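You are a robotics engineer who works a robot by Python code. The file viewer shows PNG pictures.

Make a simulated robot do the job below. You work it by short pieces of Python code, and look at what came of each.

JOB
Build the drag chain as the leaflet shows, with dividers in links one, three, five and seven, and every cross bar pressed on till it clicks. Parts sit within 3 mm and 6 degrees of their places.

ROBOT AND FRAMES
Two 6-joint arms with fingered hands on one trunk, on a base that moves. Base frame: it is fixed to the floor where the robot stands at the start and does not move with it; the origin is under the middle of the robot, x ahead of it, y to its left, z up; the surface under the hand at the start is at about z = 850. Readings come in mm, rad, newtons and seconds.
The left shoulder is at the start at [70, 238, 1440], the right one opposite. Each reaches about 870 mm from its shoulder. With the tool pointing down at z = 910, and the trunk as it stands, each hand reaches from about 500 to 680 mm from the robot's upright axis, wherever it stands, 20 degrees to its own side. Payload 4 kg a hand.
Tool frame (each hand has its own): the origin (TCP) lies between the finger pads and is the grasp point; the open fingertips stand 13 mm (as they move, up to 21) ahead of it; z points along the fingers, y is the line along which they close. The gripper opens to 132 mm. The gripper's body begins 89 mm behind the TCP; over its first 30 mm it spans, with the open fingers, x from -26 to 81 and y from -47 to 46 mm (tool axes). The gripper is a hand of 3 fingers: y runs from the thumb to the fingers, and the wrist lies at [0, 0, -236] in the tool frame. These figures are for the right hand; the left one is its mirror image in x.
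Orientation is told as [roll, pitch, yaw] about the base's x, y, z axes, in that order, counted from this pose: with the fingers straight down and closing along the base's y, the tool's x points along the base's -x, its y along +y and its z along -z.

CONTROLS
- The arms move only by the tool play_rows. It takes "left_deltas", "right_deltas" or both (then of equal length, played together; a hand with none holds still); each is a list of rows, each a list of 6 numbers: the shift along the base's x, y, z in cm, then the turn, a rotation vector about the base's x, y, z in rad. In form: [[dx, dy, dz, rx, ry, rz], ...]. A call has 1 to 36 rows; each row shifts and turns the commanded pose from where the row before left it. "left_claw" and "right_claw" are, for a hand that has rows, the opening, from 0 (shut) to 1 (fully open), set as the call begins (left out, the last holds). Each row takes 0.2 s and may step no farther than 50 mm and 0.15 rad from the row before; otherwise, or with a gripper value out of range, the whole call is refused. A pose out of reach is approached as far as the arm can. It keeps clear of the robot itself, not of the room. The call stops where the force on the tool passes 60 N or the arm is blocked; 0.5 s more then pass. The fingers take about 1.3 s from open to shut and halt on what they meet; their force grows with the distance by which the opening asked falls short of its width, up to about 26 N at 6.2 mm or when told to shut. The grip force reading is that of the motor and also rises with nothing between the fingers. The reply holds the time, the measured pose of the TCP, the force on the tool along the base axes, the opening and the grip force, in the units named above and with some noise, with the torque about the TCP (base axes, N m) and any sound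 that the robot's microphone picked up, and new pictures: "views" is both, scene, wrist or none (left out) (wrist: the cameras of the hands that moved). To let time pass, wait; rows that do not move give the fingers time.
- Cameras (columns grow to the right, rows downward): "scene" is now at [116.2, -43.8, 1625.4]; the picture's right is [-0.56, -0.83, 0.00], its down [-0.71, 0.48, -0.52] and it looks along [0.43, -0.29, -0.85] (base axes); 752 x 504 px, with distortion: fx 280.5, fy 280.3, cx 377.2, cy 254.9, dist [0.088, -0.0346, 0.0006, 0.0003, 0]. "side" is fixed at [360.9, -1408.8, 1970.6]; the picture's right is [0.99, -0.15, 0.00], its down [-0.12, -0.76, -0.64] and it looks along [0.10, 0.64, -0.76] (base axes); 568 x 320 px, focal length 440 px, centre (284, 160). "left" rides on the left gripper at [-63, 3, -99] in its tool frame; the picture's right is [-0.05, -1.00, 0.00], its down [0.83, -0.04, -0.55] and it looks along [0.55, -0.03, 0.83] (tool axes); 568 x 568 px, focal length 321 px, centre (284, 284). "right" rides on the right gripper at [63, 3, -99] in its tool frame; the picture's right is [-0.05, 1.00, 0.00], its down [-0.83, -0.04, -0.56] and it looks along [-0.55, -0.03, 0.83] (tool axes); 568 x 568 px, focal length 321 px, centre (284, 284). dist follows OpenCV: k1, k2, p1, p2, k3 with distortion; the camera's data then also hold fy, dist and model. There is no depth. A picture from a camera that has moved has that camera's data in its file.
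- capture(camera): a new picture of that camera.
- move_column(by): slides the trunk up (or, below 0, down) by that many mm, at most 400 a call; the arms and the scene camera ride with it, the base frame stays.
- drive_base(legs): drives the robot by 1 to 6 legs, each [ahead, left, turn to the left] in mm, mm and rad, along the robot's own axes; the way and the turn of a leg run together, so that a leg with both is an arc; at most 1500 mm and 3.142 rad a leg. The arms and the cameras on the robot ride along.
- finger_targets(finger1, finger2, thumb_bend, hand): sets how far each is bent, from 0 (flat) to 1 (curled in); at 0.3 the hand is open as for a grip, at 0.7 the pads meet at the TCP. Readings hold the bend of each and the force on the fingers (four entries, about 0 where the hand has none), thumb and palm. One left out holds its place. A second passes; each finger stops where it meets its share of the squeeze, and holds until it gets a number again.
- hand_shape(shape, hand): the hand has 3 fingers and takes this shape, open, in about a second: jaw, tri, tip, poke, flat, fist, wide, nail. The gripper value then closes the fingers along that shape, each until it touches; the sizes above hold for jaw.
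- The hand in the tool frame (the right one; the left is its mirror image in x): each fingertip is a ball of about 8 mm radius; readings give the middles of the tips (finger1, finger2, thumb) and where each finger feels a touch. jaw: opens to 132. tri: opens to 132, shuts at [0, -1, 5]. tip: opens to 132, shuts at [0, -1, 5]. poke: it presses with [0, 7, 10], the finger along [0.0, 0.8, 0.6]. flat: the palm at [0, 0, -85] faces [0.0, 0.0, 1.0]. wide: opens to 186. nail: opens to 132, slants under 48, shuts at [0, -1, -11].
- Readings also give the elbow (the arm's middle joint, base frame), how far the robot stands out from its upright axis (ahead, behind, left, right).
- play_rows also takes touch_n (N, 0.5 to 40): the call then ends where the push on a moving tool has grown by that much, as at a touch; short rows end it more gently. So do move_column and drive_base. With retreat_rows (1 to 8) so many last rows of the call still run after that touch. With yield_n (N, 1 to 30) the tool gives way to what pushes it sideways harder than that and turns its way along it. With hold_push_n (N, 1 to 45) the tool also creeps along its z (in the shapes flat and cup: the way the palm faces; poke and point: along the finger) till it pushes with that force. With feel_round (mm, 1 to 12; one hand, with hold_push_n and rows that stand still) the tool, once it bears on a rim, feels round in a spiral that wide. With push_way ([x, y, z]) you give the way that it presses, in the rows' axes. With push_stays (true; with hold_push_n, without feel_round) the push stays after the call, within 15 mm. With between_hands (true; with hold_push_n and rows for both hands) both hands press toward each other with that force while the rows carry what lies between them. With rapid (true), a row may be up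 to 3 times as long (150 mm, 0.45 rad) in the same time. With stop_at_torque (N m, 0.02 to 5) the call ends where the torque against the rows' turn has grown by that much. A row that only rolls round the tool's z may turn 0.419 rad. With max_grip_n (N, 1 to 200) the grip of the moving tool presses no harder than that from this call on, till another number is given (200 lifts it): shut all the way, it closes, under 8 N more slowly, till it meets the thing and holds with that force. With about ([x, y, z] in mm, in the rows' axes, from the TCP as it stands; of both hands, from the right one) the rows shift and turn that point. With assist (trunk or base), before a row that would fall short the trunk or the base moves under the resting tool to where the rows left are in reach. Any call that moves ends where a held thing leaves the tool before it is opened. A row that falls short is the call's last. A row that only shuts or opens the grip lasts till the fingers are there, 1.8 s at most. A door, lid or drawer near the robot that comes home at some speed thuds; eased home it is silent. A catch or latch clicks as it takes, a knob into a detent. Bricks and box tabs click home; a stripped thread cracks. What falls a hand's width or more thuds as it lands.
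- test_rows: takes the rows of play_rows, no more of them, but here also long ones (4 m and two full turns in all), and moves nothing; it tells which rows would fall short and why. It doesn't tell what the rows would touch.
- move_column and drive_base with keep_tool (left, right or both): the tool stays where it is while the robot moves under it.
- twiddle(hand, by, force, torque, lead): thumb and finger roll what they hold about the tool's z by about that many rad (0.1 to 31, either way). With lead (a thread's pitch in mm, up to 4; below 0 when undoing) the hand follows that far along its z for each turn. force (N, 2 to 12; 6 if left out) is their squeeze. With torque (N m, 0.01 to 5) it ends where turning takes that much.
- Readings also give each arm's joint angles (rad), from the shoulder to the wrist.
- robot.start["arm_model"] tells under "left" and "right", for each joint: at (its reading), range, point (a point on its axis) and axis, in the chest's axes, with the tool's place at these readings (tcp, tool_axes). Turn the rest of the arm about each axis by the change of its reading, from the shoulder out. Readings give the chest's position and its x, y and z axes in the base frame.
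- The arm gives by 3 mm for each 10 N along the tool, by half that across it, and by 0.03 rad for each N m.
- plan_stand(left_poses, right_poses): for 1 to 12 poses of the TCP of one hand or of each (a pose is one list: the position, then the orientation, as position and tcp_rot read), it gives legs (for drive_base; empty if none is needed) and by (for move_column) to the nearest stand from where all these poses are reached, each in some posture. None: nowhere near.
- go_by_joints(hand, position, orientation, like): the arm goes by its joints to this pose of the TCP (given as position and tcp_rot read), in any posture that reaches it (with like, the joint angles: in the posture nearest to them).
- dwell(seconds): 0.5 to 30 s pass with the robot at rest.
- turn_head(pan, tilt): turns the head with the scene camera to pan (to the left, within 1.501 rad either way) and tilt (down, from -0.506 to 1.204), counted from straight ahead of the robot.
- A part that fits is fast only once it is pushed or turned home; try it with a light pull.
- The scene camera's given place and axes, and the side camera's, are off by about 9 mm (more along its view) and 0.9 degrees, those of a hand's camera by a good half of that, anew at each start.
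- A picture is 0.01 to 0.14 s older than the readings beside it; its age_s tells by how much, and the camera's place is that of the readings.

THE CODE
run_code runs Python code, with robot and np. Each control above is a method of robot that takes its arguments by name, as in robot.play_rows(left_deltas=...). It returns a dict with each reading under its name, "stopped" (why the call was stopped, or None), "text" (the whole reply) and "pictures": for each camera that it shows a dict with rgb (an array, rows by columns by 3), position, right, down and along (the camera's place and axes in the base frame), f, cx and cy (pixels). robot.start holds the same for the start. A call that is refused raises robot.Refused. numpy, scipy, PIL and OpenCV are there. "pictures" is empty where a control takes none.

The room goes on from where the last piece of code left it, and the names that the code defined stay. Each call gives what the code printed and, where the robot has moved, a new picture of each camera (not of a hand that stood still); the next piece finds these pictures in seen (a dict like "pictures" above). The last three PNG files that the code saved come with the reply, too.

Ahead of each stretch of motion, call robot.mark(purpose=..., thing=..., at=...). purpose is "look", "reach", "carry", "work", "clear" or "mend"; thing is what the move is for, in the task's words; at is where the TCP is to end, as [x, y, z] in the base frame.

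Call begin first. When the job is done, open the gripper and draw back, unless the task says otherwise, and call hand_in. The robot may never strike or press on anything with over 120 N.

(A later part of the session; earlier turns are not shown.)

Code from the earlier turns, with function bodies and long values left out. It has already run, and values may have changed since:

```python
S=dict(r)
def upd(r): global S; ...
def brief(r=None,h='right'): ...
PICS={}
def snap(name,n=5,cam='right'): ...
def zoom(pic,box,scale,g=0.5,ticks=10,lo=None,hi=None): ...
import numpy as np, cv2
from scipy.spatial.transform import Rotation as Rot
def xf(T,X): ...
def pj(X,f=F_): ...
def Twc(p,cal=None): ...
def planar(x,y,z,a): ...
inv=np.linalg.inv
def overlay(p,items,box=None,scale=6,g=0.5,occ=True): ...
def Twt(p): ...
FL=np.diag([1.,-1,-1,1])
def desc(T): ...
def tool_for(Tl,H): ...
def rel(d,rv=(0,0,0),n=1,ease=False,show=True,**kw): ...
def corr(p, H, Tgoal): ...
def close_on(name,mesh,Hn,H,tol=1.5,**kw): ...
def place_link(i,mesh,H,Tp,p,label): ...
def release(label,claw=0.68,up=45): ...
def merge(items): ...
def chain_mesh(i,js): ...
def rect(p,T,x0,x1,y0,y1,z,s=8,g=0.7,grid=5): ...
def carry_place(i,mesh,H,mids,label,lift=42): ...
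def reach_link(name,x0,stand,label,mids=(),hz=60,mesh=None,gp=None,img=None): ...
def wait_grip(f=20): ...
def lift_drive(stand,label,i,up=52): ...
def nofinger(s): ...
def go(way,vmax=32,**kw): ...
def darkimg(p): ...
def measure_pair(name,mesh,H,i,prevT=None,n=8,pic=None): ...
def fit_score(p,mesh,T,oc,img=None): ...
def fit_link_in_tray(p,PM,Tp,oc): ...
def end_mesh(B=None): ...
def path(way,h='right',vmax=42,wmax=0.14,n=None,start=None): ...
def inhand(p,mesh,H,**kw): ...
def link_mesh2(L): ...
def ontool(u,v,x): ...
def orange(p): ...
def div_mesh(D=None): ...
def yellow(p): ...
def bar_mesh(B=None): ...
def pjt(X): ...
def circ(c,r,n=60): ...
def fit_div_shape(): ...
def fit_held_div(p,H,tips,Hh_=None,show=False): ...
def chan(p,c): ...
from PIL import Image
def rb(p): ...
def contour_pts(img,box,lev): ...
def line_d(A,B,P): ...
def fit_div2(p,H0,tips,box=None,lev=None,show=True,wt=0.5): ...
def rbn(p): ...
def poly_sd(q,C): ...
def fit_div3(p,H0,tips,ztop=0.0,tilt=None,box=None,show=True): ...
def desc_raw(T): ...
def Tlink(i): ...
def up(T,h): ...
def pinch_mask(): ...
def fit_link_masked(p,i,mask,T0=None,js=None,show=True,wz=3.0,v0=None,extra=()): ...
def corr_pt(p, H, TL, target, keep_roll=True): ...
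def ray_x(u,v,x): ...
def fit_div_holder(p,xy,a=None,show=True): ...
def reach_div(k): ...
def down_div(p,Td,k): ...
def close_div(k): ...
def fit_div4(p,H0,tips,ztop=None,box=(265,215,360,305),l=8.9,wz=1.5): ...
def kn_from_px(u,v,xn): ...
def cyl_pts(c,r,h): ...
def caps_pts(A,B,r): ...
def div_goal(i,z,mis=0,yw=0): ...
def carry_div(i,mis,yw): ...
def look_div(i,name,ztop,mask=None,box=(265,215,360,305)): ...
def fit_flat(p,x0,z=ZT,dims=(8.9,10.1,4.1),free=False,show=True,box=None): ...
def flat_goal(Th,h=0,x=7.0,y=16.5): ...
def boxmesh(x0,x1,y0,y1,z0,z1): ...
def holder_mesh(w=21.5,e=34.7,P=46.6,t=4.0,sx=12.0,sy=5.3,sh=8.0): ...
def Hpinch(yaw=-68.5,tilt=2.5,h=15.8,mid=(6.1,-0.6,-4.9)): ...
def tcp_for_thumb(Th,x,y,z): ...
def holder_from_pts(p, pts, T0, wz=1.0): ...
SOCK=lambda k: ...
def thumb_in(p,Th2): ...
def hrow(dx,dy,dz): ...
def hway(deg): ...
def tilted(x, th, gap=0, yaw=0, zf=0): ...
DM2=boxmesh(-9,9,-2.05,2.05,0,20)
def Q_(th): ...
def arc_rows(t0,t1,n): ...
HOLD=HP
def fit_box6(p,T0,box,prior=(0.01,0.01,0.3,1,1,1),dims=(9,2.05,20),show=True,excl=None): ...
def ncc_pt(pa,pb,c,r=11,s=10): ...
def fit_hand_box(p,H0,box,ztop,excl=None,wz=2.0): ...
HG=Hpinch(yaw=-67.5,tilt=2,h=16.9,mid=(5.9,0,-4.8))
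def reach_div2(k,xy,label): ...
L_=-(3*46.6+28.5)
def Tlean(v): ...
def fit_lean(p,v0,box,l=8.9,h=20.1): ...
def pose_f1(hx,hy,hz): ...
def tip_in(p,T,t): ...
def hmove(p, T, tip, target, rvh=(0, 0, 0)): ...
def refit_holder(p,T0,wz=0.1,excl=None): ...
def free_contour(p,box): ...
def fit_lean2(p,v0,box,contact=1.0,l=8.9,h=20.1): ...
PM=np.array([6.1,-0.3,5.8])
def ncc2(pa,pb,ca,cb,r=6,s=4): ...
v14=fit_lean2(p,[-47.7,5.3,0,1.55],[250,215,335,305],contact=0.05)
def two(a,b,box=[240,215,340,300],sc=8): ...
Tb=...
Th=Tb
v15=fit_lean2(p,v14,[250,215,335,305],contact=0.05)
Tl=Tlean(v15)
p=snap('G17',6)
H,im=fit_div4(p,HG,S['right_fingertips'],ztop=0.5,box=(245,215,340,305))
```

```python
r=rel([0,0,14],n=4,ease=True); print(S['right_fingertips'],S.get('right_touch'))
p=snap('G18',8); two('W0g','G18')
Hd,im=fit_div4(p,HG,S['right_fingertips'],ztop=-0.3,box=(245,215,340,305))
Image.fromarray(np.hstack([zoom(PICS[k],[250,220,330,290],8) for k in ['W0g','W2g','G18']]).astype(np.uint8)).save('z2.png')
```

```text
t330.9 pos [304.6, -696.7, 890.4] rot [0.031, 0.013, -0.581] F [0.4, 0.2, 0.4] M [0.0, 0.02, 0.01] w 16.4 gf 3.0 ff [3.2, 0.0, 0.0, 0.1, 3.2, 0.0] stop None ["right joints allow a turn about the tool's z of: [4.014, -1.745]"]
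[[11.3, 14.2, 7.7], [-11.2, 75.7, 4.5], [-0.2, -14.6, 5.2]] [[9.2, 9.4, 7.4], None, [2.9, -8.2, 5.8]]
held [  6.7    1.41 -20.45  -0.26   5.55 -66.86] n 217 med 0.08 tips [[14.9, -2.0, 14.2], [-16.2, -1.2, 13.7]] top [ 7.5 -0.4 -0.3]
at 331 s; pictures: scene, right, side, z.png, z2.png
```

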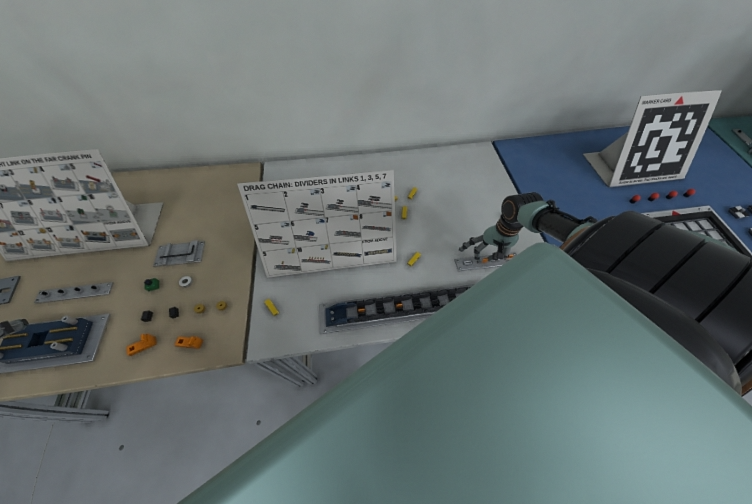

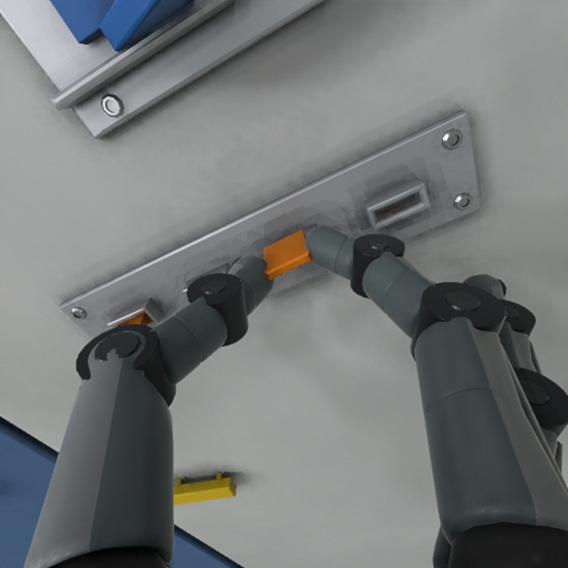

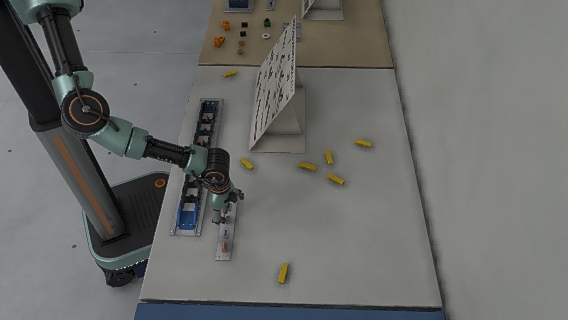

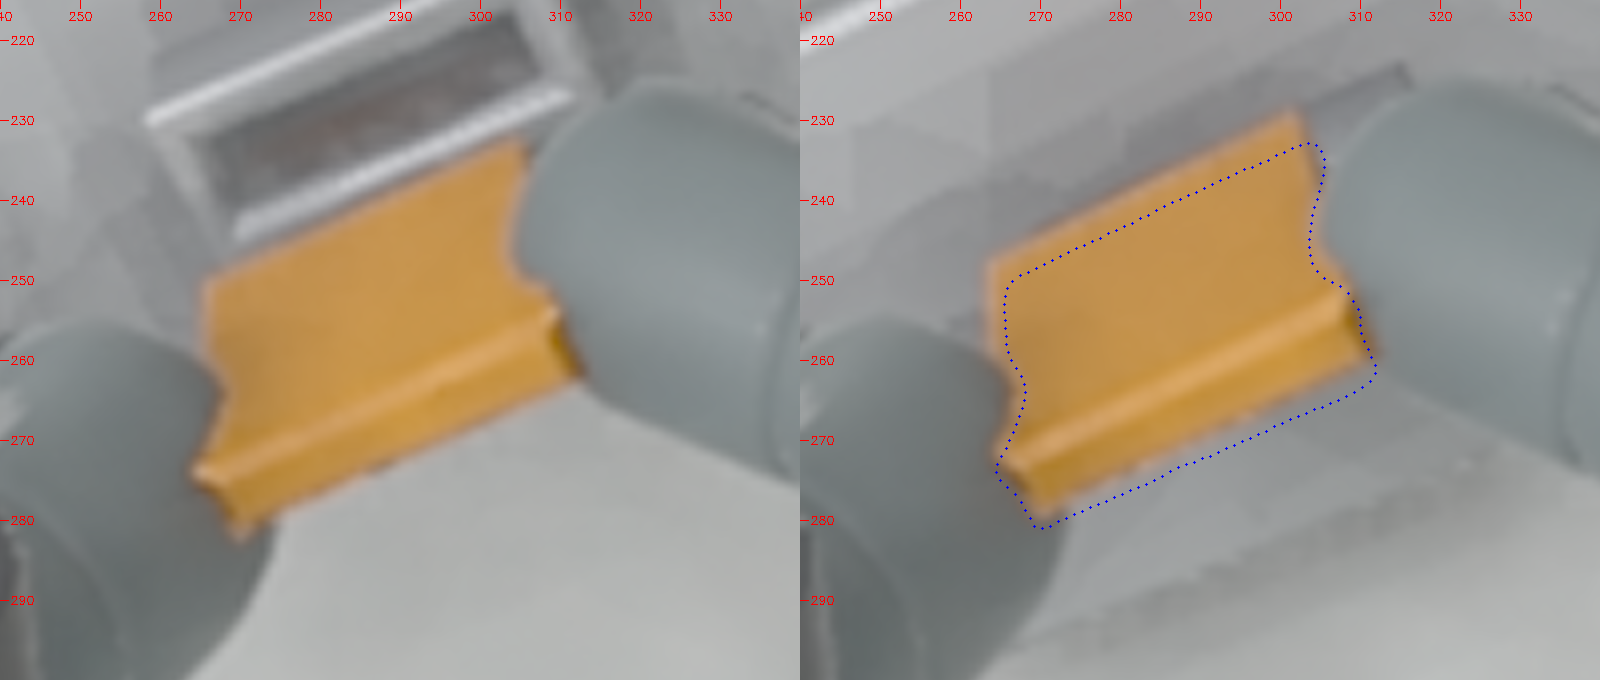

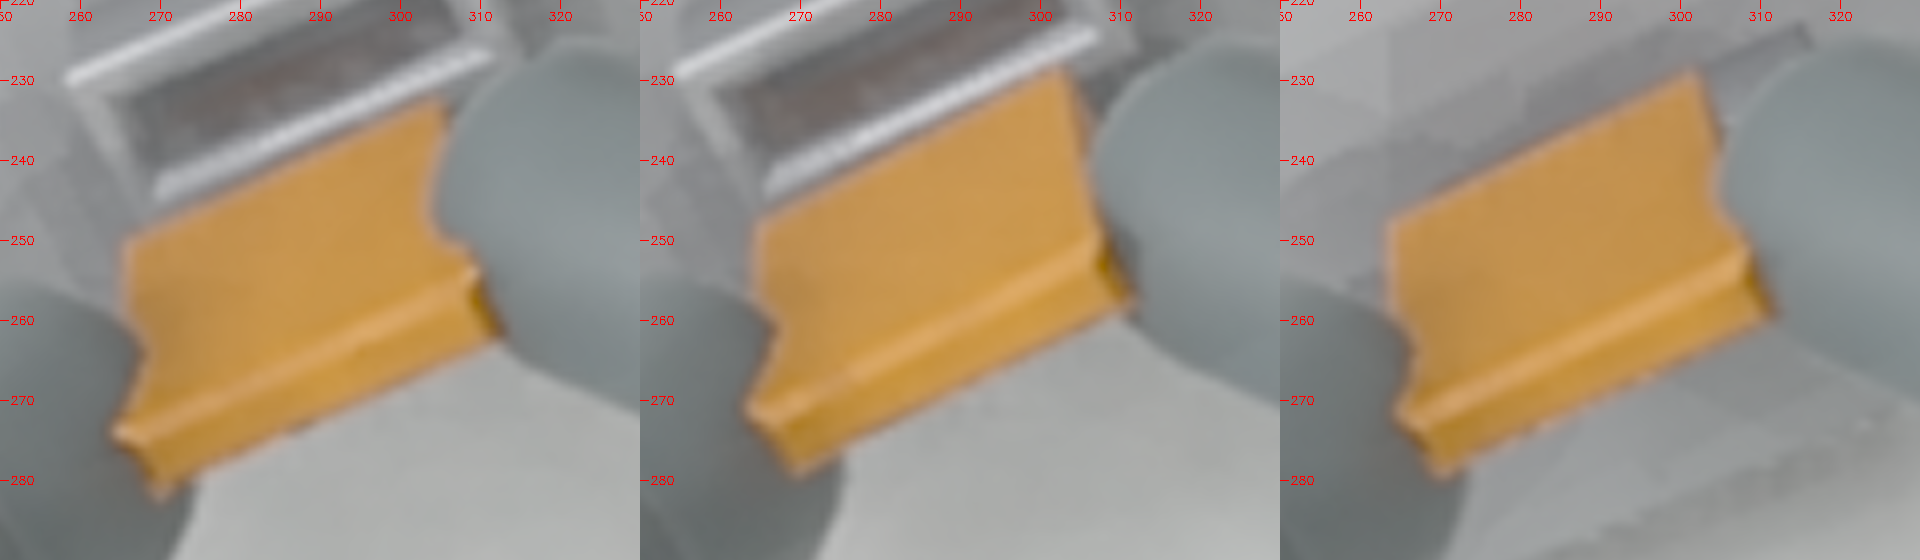

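```python
p=PICS['G18']
def screws(p,guess):
    out=[]
    for (x,y) in guess: out.append(zoom(p,[x-12,y-12,x+12,y+12],12,0.8,ticks=5))
    return np.hstack(out)
SC=np.array([(28.5,13.85,1.5),(28.5,-13.85,1.5),(L_,13.85,1.5)]); SCpx15=[(469,147),(479.5,214),(60,333.5)]
def holder_ncc(p,T0,ref='G15',refpx=SCpx15,idx=(0,1,2)):
    q=pj(xf(inv(Twc(p))@T0,SC)); pts=[]
    for i in idx: pts.append((ncc2(PICS[ref],p,refpx[i],q[i],r=11,s=9),SC[i]))
    print([a.round(1) for a,_ in pts])
    return holder_from_pts(p,pts,T0,wz=0.05)
Th=holder_ncc(p,Th)
Hd,im=fit_div4(p,Hd,S['right_fingertips'],ztop=-1.6,box=(245,215,340,305))
print(desc(inv(Th)@Twt(p)@FL@Hd))
Image.fromarray(overlay(p,[(DM2,Twt(p)@FL@Hd),(HOLD,Th)],box=[40,100,540,360],scale=3,occ=False).astype(np.uint8)).save('z2.png')
Ts=Th@planar(-46.6,0,0,0)
d,rv=corr(p,Hd,Ts@planar(0,0,10.5,0)); print(d,rv)
```

```text
[array([453.8, 139.8]), array([464.2, 202. ]), array([ 77.6, 313.8])]
holder [ 0.58  0.2   2.66 -0.  ] [ 0.   0.5 -0.  -0.8 -0.   0.3  0.1 -0.5]
held [  6.08   1.48 -21.73   0.27   5.05 -66.66] n 217 med 0.1 tips [[15.2, -1.3, 15.4], [-15.9, -0.5, 15.2]] top [ 6.7 -0.2 -1.6]
[-48.96   9.1   14.64   0.24   3.17   0.75]
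[ 9.03 -0.62 -4.25] [ 0.05 -0.01 -0.01]
at 331 s; pictures: z2.png
```

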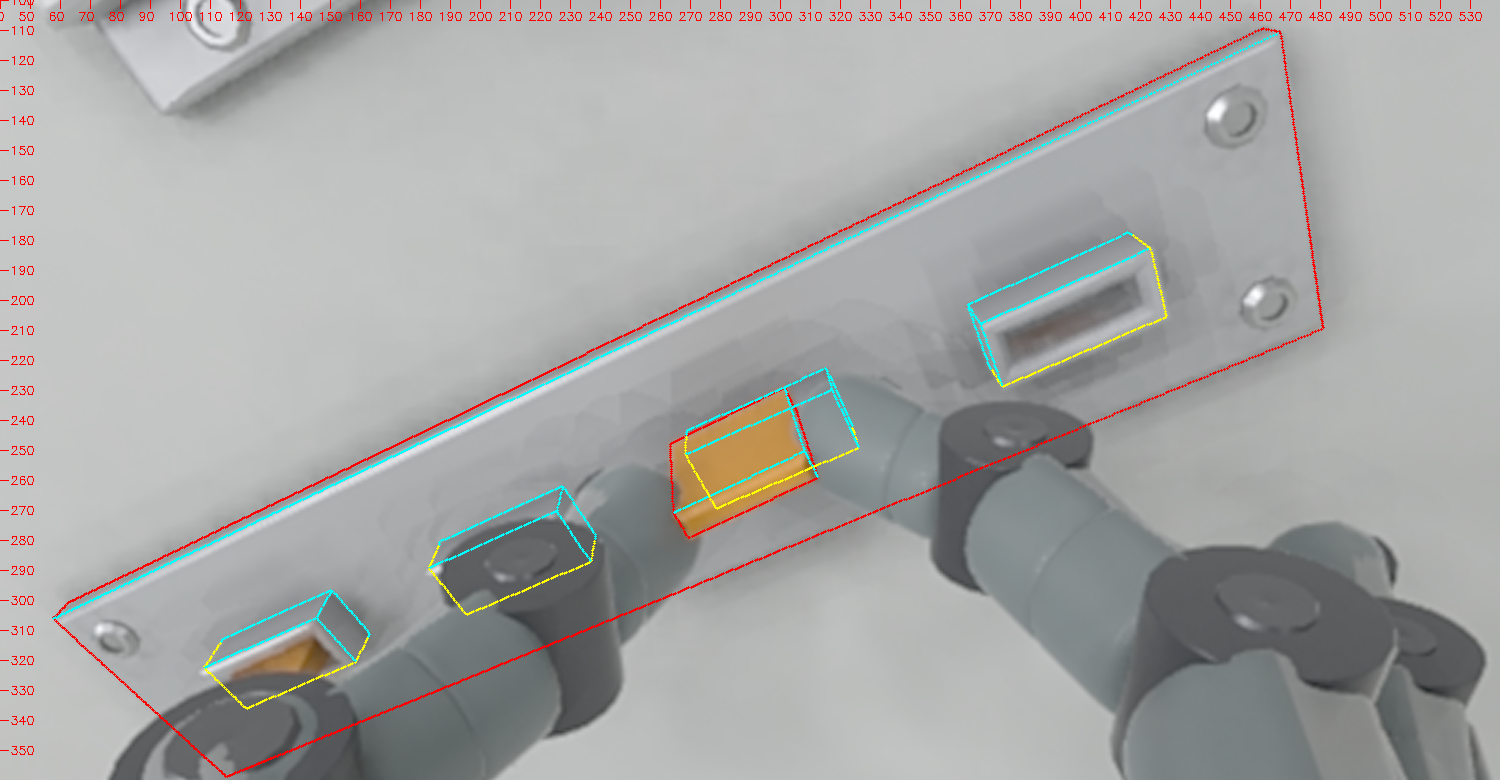

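```python
robot.mark(purpose='mend',thing='divider, regrip in the holder socket',at=list(np.array(S['right_position'])+d+[0,0,-9]))
rv=np.array([0.03,-0.006,-0.005]); Tn=Twt(p); b=(Tn@FL@Hd)[:3,3]
d=xf(Ts,np.array([[0,0,11.0]]))[0]-(Tn[:3,3]+Rot.from_rotvec(rv).apply(b-Tn[:3,3])); print(d)
r=upd(robot.play_rows(right_deltas=[list(np.r_[d[:2]/25,0,rv*0.4]),list(np.r_[d[:2]/25,d[2]/30,rv*0.4]),list(np.r_[d[:2]/50,d[2]/15,rv*0.2])],touch_n=2.5)); brief()
p=snap('G19',6); Th=holder_ncc(p,Th); Ts=Th@planar(-46.6,0,0,0)
Hd,im=fit_div4(p,Hd,S['right_fingertips'],ztop=-1.6,box=(245,215,340,305))
print(desc(inv(Ts)@Twt(p)@FL@Hd))
Image.fromarray(np.hstack([overlay(p,[(HOLD,Th)],box=[240,205,340,295],scale=9,occ=False),zoom(p,[240,205,340,295],9)]).astype(np.uint8)).save('z2.png')
```

```text
[ 9.24 -0.07 -3.7 ]
t331.9 pos [315.0, -696.2, 885.6] rot [0.053, 0.026, -0.582] F [1.0, 0.0, -0.4] M [0.01, 0.0, 0.01] w 16.4 gf 3.3 ff [3.2, 0.1, 0.1, 0.1, 3.2, 0.1] stop None ["right joints allow a turn about the tool's z of: [4.189, -1.745]"]
[array([443.4, 120.8]), array([455.6, 187.6]), array([ 51.4, 312.2])]
holder [ 0.05 -0.84 -0.97 -0.  ] [ 0.2  0.5 -0.2 -0.6 -0.1  0.1 -0.  -0.1]
held [  6.14   1.35 -21.75   0.58   4.4  -66.56] n 213 med 0.1 tips [[15.2, -1.3, 15.3], [-15.9, -0.4, 15.4]] top [ 6.6 -0.2 -1.6]
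[ 0.76 -0.22 10.6   0.6   1.01  0.85]
at 332 s; pictures: scene, right, side, z2.png
```

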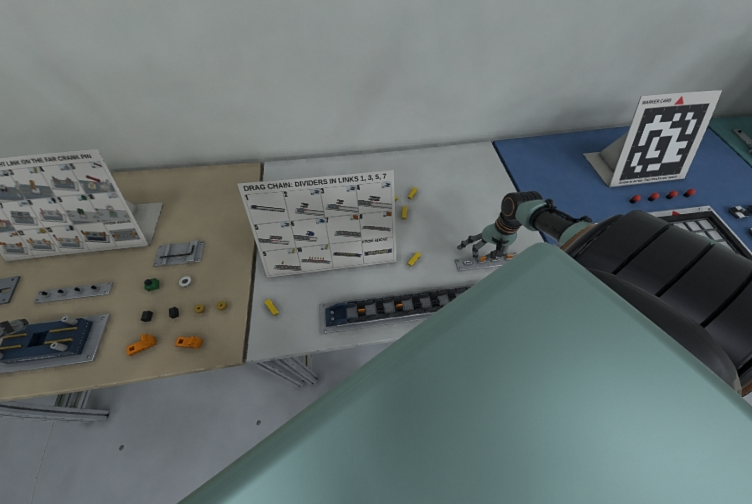

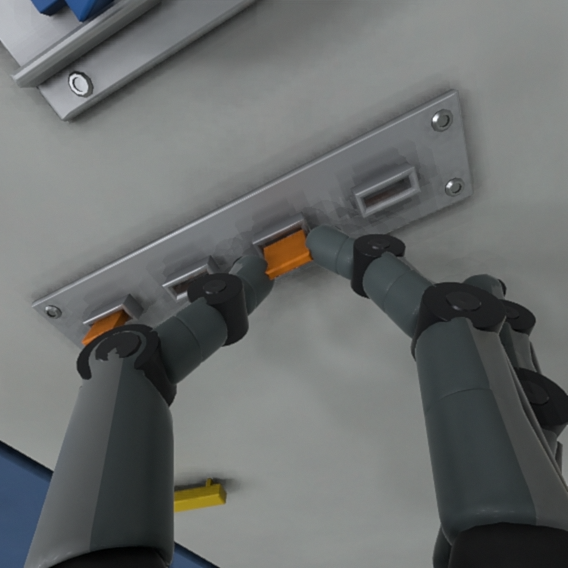

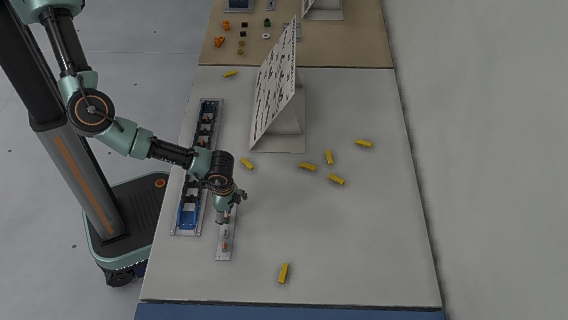

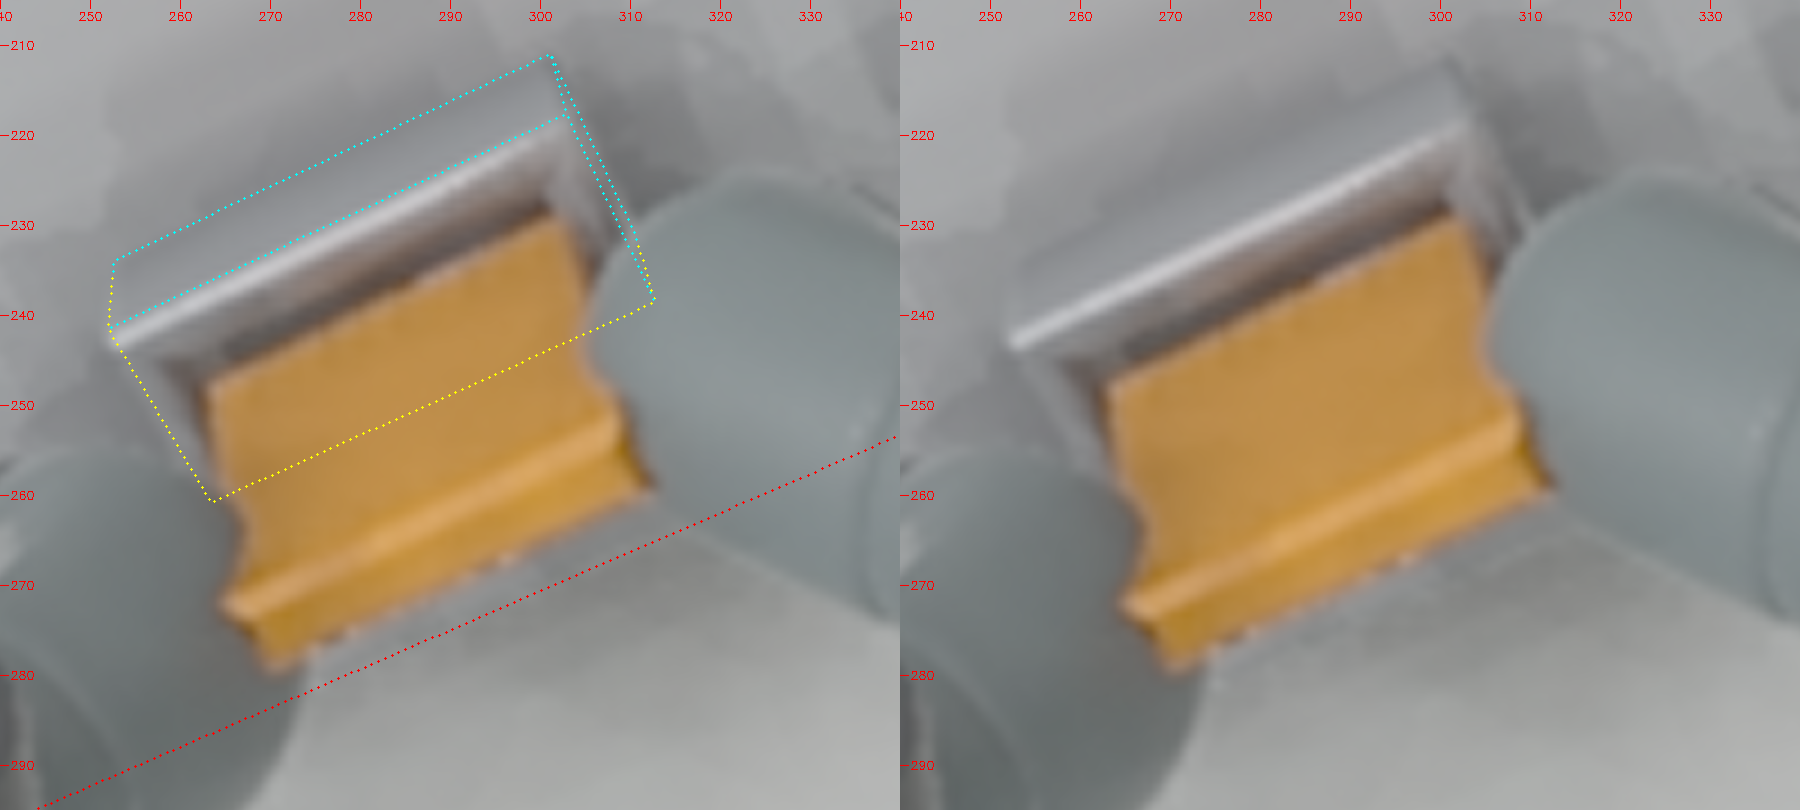

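```python
r=upd(robot.play_rows(right_deltas=[hrow(-0.6,0,-1),hrow(0,0,-2.5),hrow(0,0,-3),hrow(0,0,-2.8)],touch_n=1.8)); brief(); print(S['right_fingertips'],S.get('right_touch'))
p=snap('G20',6); Th=holder_ncc(p,Th); Ts=Th@planar(-46.6,0,0,0)
print(desc(inv(Ts)@Twt(p)@FL@Hd))
two('W0f','G20')
```

```text
t333.0 pos [314.2, -699.1, 877.4] rot [0.056, 0.024, -0.58] F [0.8, -0.6, -0.2] M [0.02, 0.0, -0.03] w 16.4 gf 3.7 ff [3.2, 0.0, 0.0, 0.0, 3.2, 0.1] stop None ["right joints allow a turn about the tool's z of: [4.189, -1.745]"]
[[11.3, 14.2, 7.7], [-11.2, 75.7, 4.5], [-0.2, -14.6, 5.2]] [[9.5, 8.9, 6.7], None, [3.1, -7.3, 6.1]]
[array([456. , 124.4]), array([467.6, 194.2]), array([ 43.6, 323.2])]
holder [-0.28  0.35  0.1   0.  ] [ 0.3  0.5 -0.2 -0.6 -0.1  0.   0.   0.1]
[0.15 0.4  2.32 0.57 1.   0.9 ]
at 333 s; pictures: scene, right, side, z.png
```

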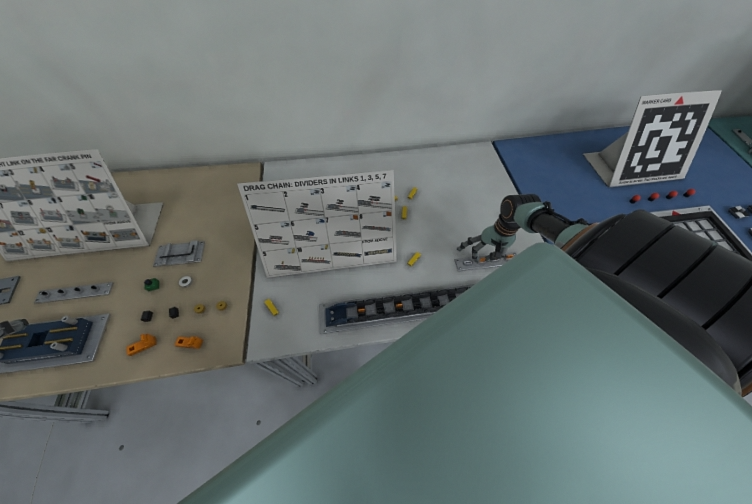

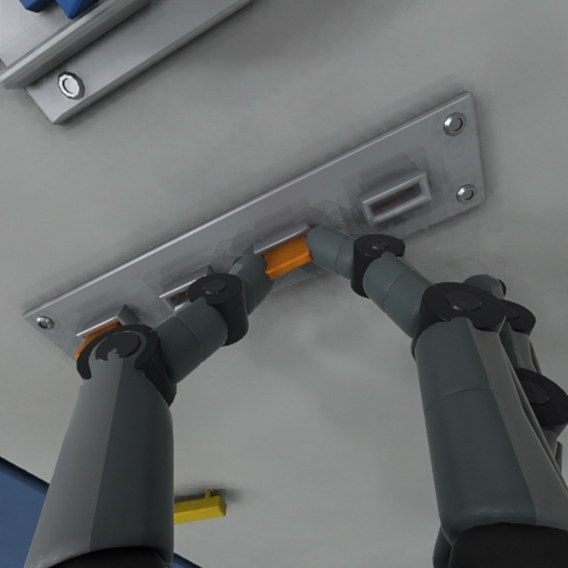

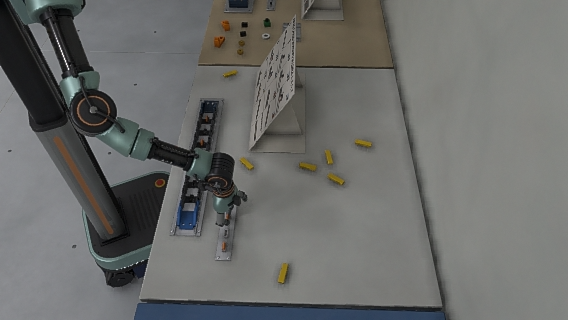

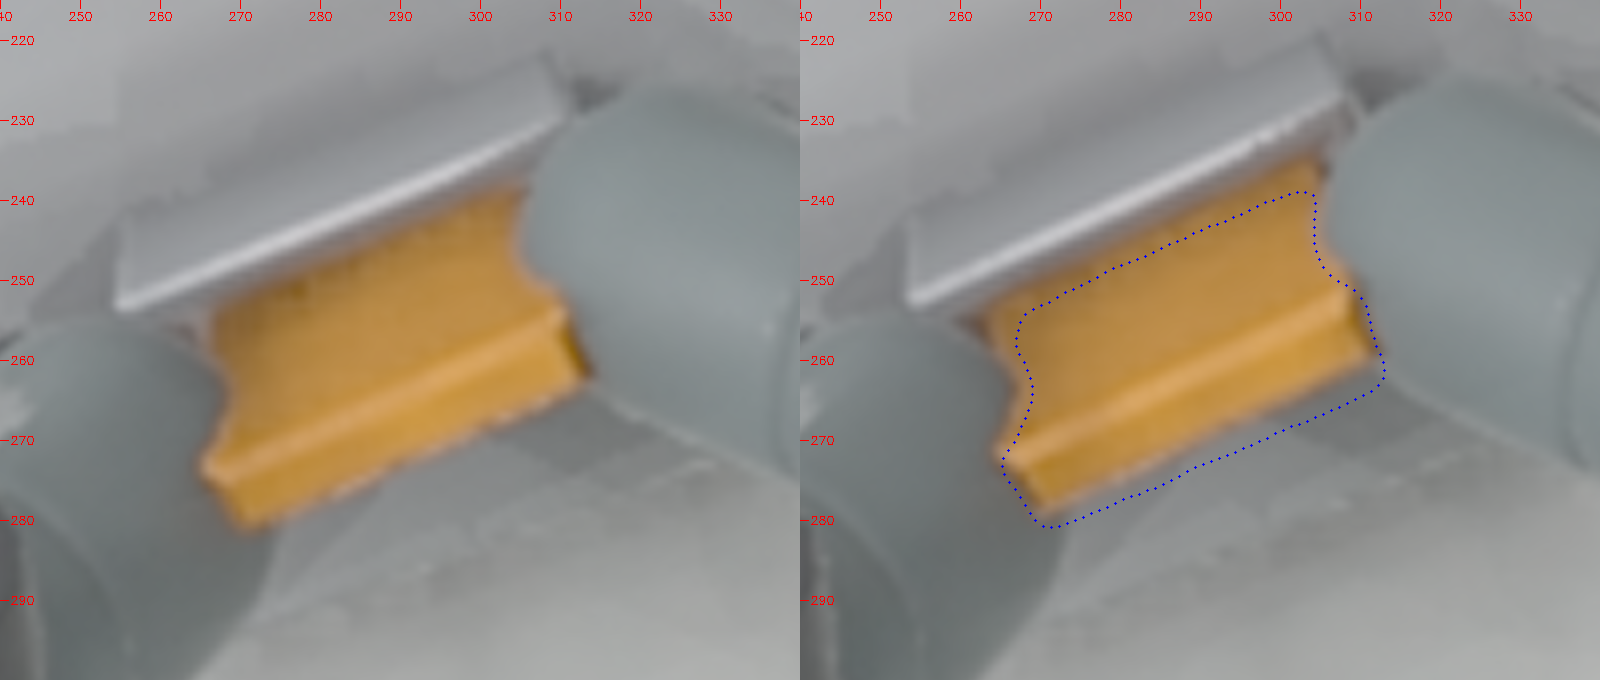

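```python
r=upd(robot.finger_targets(finger1=0.625,thumb_bend=0.648,hand='right')); print(S['right_fingertips'],S.get('right_touch'))
p=snap('G21',5); two('W0f','G21'); import shutil; shutil.copy('z.png','z2.png')
r=upd(robot.play_rows(right_deltas=[list(np.array(hrow(0,1.0,-0.4))+[0,0,0,-0.015,0.003,0])])); brief()
p=snap('G22',5); two('W0f','G22')
```

```text
[[12.4, 20.9, 5.8], [-11.2, 75.7, 4.5], [-0.1, -18.9, 4.4]] None
t334.7 pos [313.0, -697.0, 876.0] rot [0.046, 0.024, -0.58] F [0.2, 0.4, -0.1] M [-0.01, 0.02, 0.0] w 27.2 gf 0.1 ff [0.1, 0.1, 0.0, 0.1, 0.0, 0.1] stop None ["right joints allow a turn about the tool's z of: [4.189, -1.745]"]
at 335 s; pictures: scene, right, side, z2.png, z.png
```

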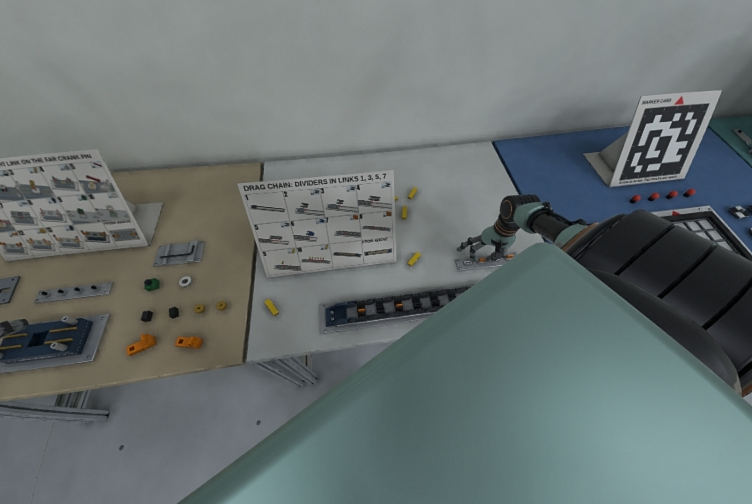

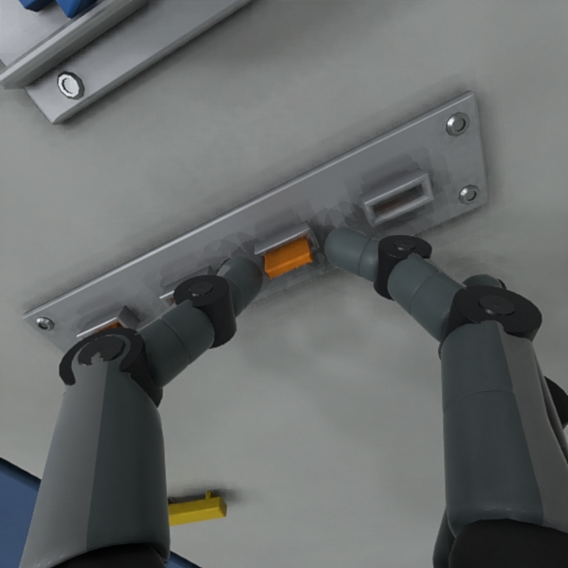

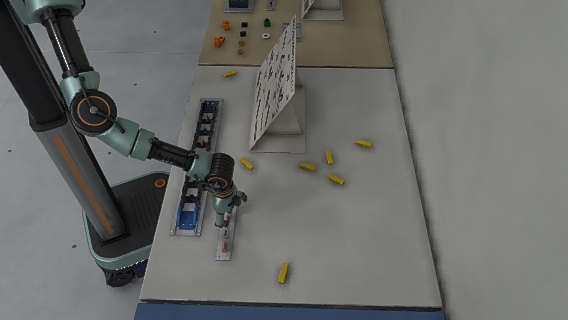

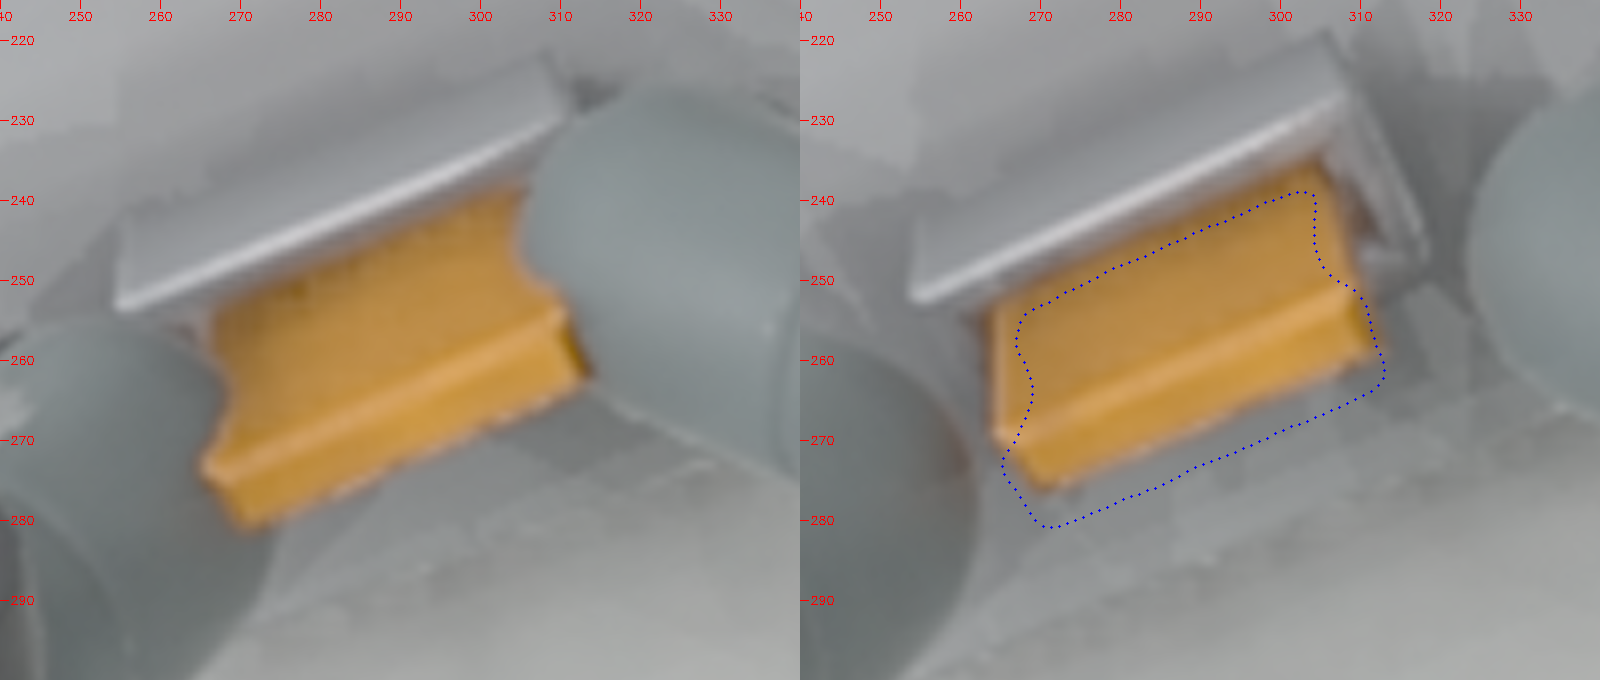

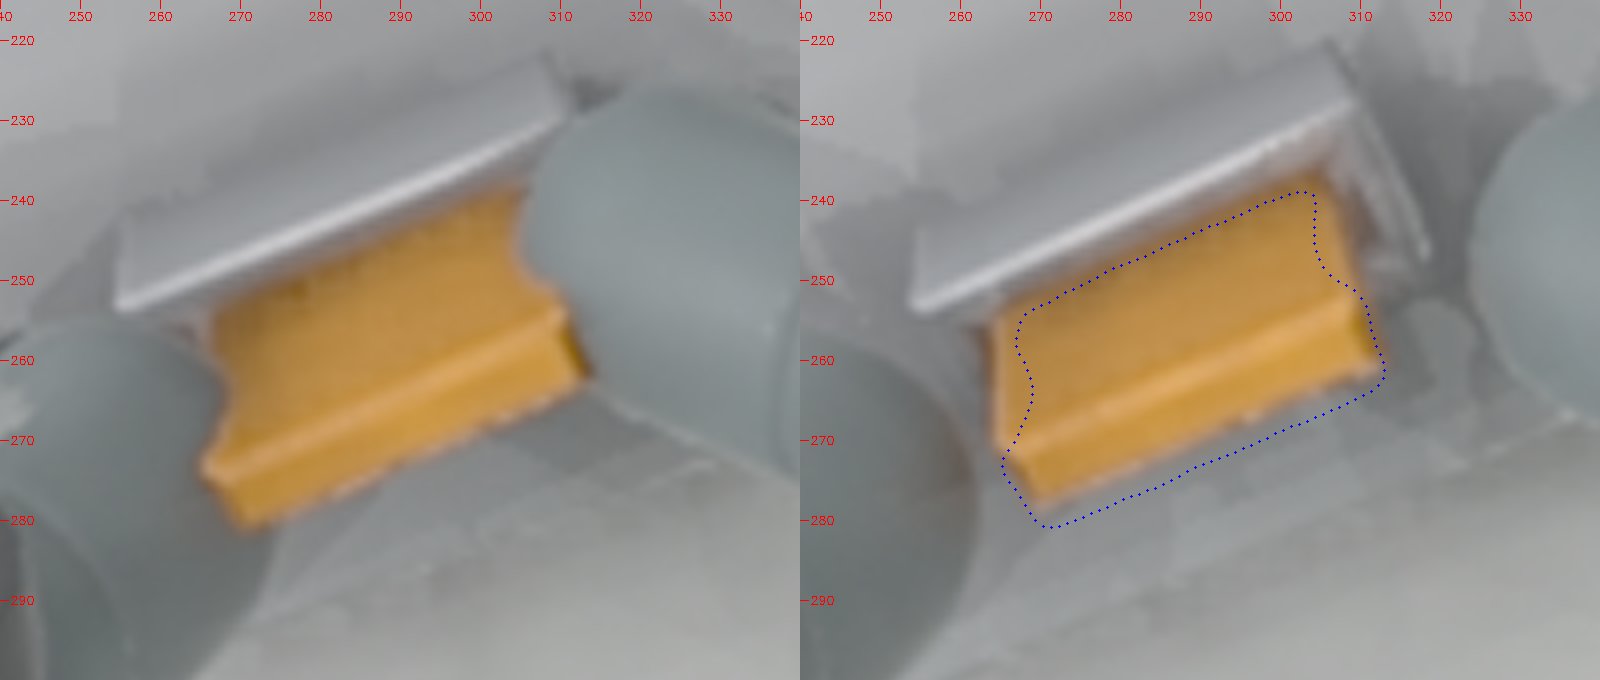

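```python
r=upd(robot.play_rows(right_deltas=[hrow(0,0.8,0)])); brief()
p=snap('G23',5); two('W0f','G23'); shutil.copy('z.png','z2.png')
r=upd(robot.finger_targets(finger1=0.70,thumb_bend=0.672,hand='right')); brief(); print(S['right_fingertips'],S.get('right_touch'),S.get('right_bend'))
p=snap('G24',6); two('W0f','G24')
```

```text
t335.0 pos [312.1, -697.2, 876.4] rot [0.046, 0.022, -0.582] F [0.8, -1.4, -0.4] M [0.01, -0.02, -0.01] w 27.2 gf 0.1 ff [0.1, 0.1, 0.1, 0.0, 0.1, 0.0] stop None ["right joints allow a turn about the tool's z of: [4.189, -1.745]"]
t336.3 pos [312.1, -697.4, 876.6] rot [0.046, 0.023, -0.581] F [-0.5, 0.5, -0.7] M [-0.02, -0.01, 0.02] w 16.8 gf 2.5 ff [2.3, 0.0, 0.0, 0.1, 2.4, 0.0] stop None []
[[12.4, 15.8, 7.2], [-11.2, 75.7, 4.5], [0.4, -13.7, 3.9]] [[9.3, 10.1, 5.4], None, [2.5, -6.8, 4.7]] [0.65, 0.28, 0.67]
at 336 s; pictures: scene, right, side, z2.png, z.png
```

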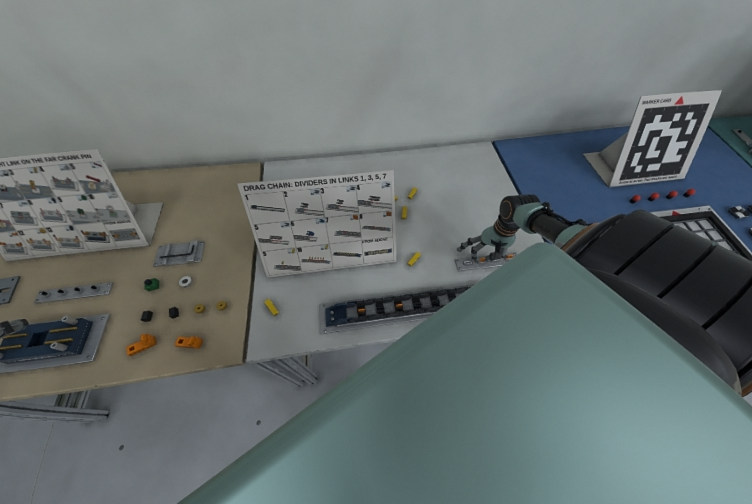

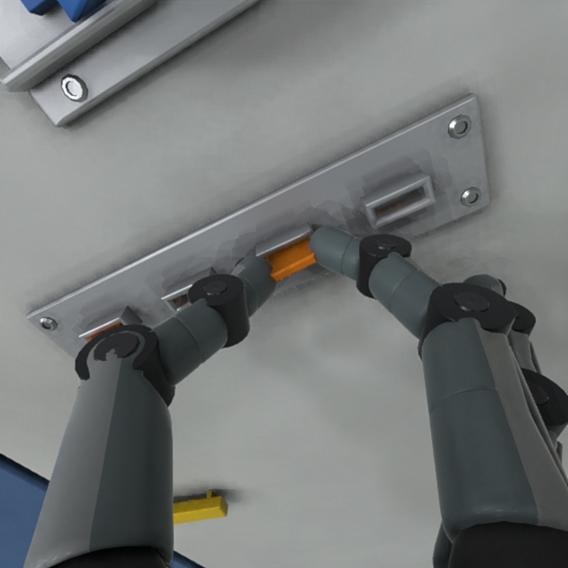

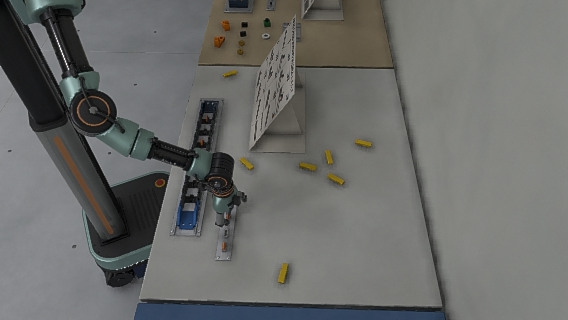

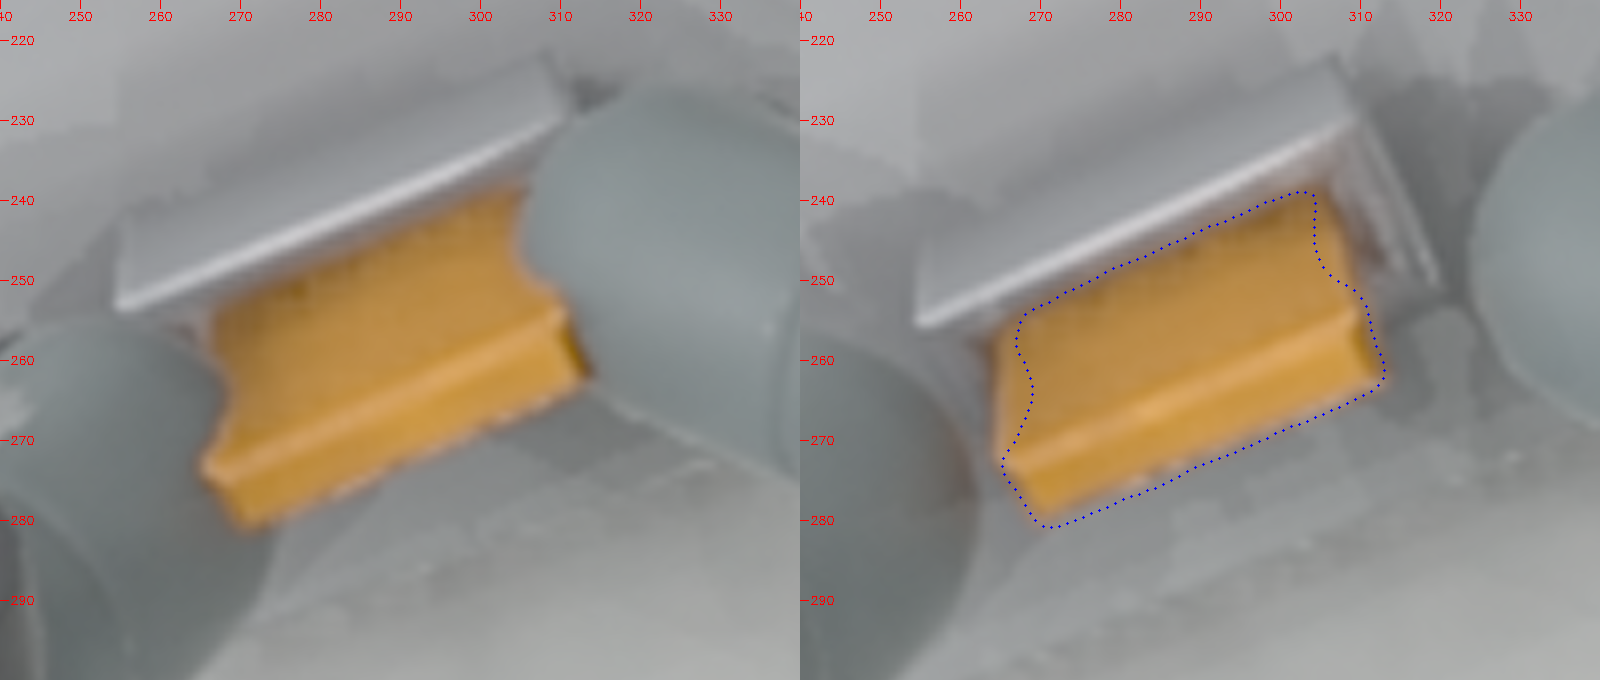

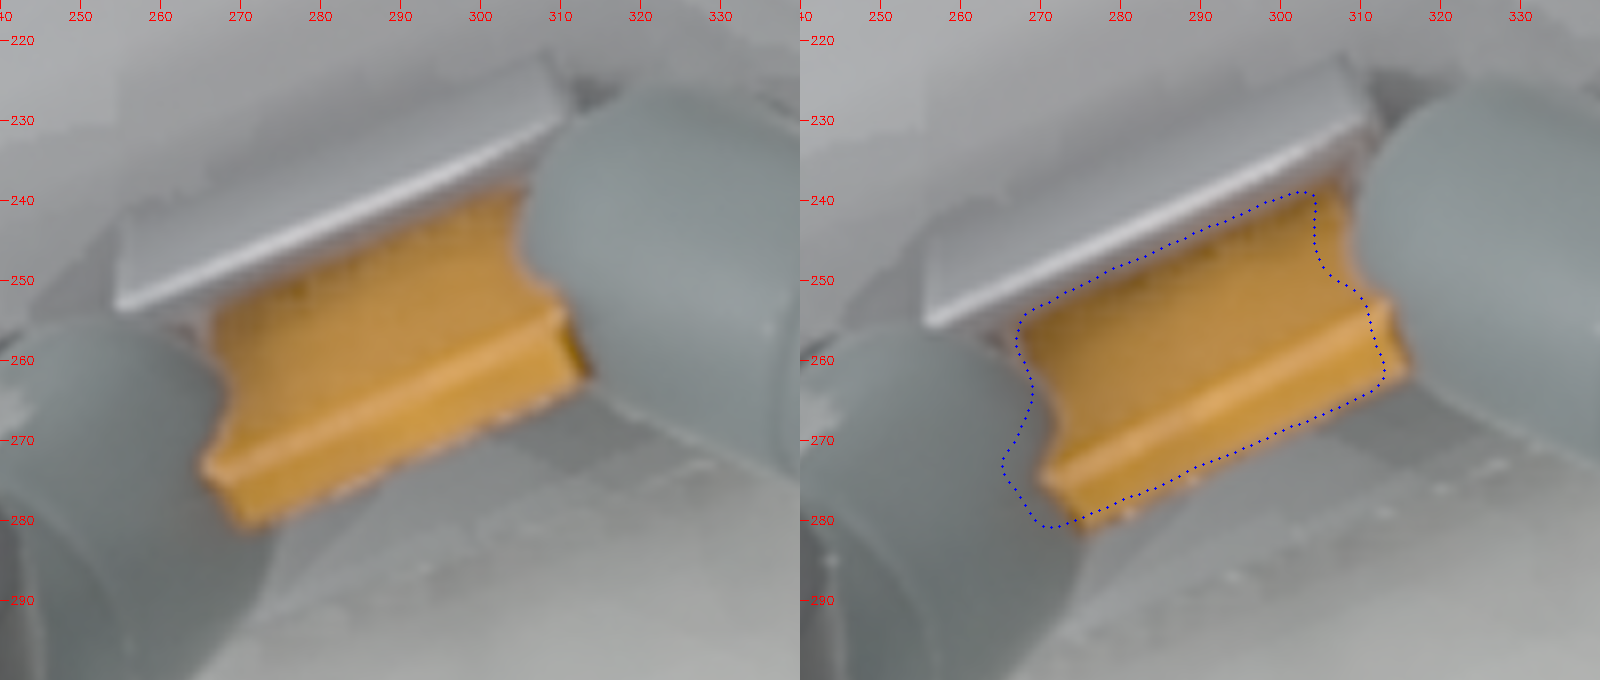

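```python
r=upd(robot.finger_targets(finger1=0.70,thumb_bend=0.672,hand='right')); brief(); print(S['right_fingertips'],S.get('right_touch'),S.get('right_bend'))
robot.mark(purpose='carry',thing='divider for link five',at=list(tool_for(div_goal(5,3),HG)[:3]))
r=rel([0,0,18],n=4,ease=True); print(S['right_fingertips'],S.get('right_touch'))
p=snap('G25',8); two('W0g','G25')
Hd,im=fit_div4(p,HG,S['right_fingertips'],ztop=-1.0,box=(245,215,340,305))
```

```text
t337.2 pos [312.0, -697.4, 876.7] rot [0.046, 0.023, -0.581] F [-0.1, -0.6, -0.4] M [-0.01, -0.03, 0.0] w 16.3 gf 3.7 ff [3.4, 0.0, 0.0, 0.1, 4.1, 0.1] stop None []
[[11.8, 14.8, 7.1], [-11.2, 75.7, 4.5], [-0.3, -14.2, 5.3]] [[8.8, 8.5, 6.1], None, [2.4, -7.4, 5.6]] [0.65, 0.28, 0.68]
t338.4 pos [312.8, -697.1, 893.8] rot [0.044, 0.021, -0.58] F [-0.4, -0.5, -0.2] M [0.0, 0.02, -0.01] w 16.3 gf 3.4 ff [3.6, 0.1, 0.0, 0.0, 3.5, 0.0] stop None ["right joints allow a turn about the tool's z of: [4.014, -1.745]"]
[[11.8, 14.8, 7.1], [-11.2, 75.7, 4.5], [-0.3, -14.2, 5.3]] [[8.8, 9.6, 6.8], None, [2.6, -6.9, 5.7]]
held [  5.32  -0.21 -21.15  -1.19   5.25 -67.07] n 200 med 0.11 tips [[14.6, -0.0, 15.5], [-16.8, 0.1, 14.4]] top [ 6.4 -1.7 -1. ]
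at 338 s; pictures: scene, right, side, z.png
```

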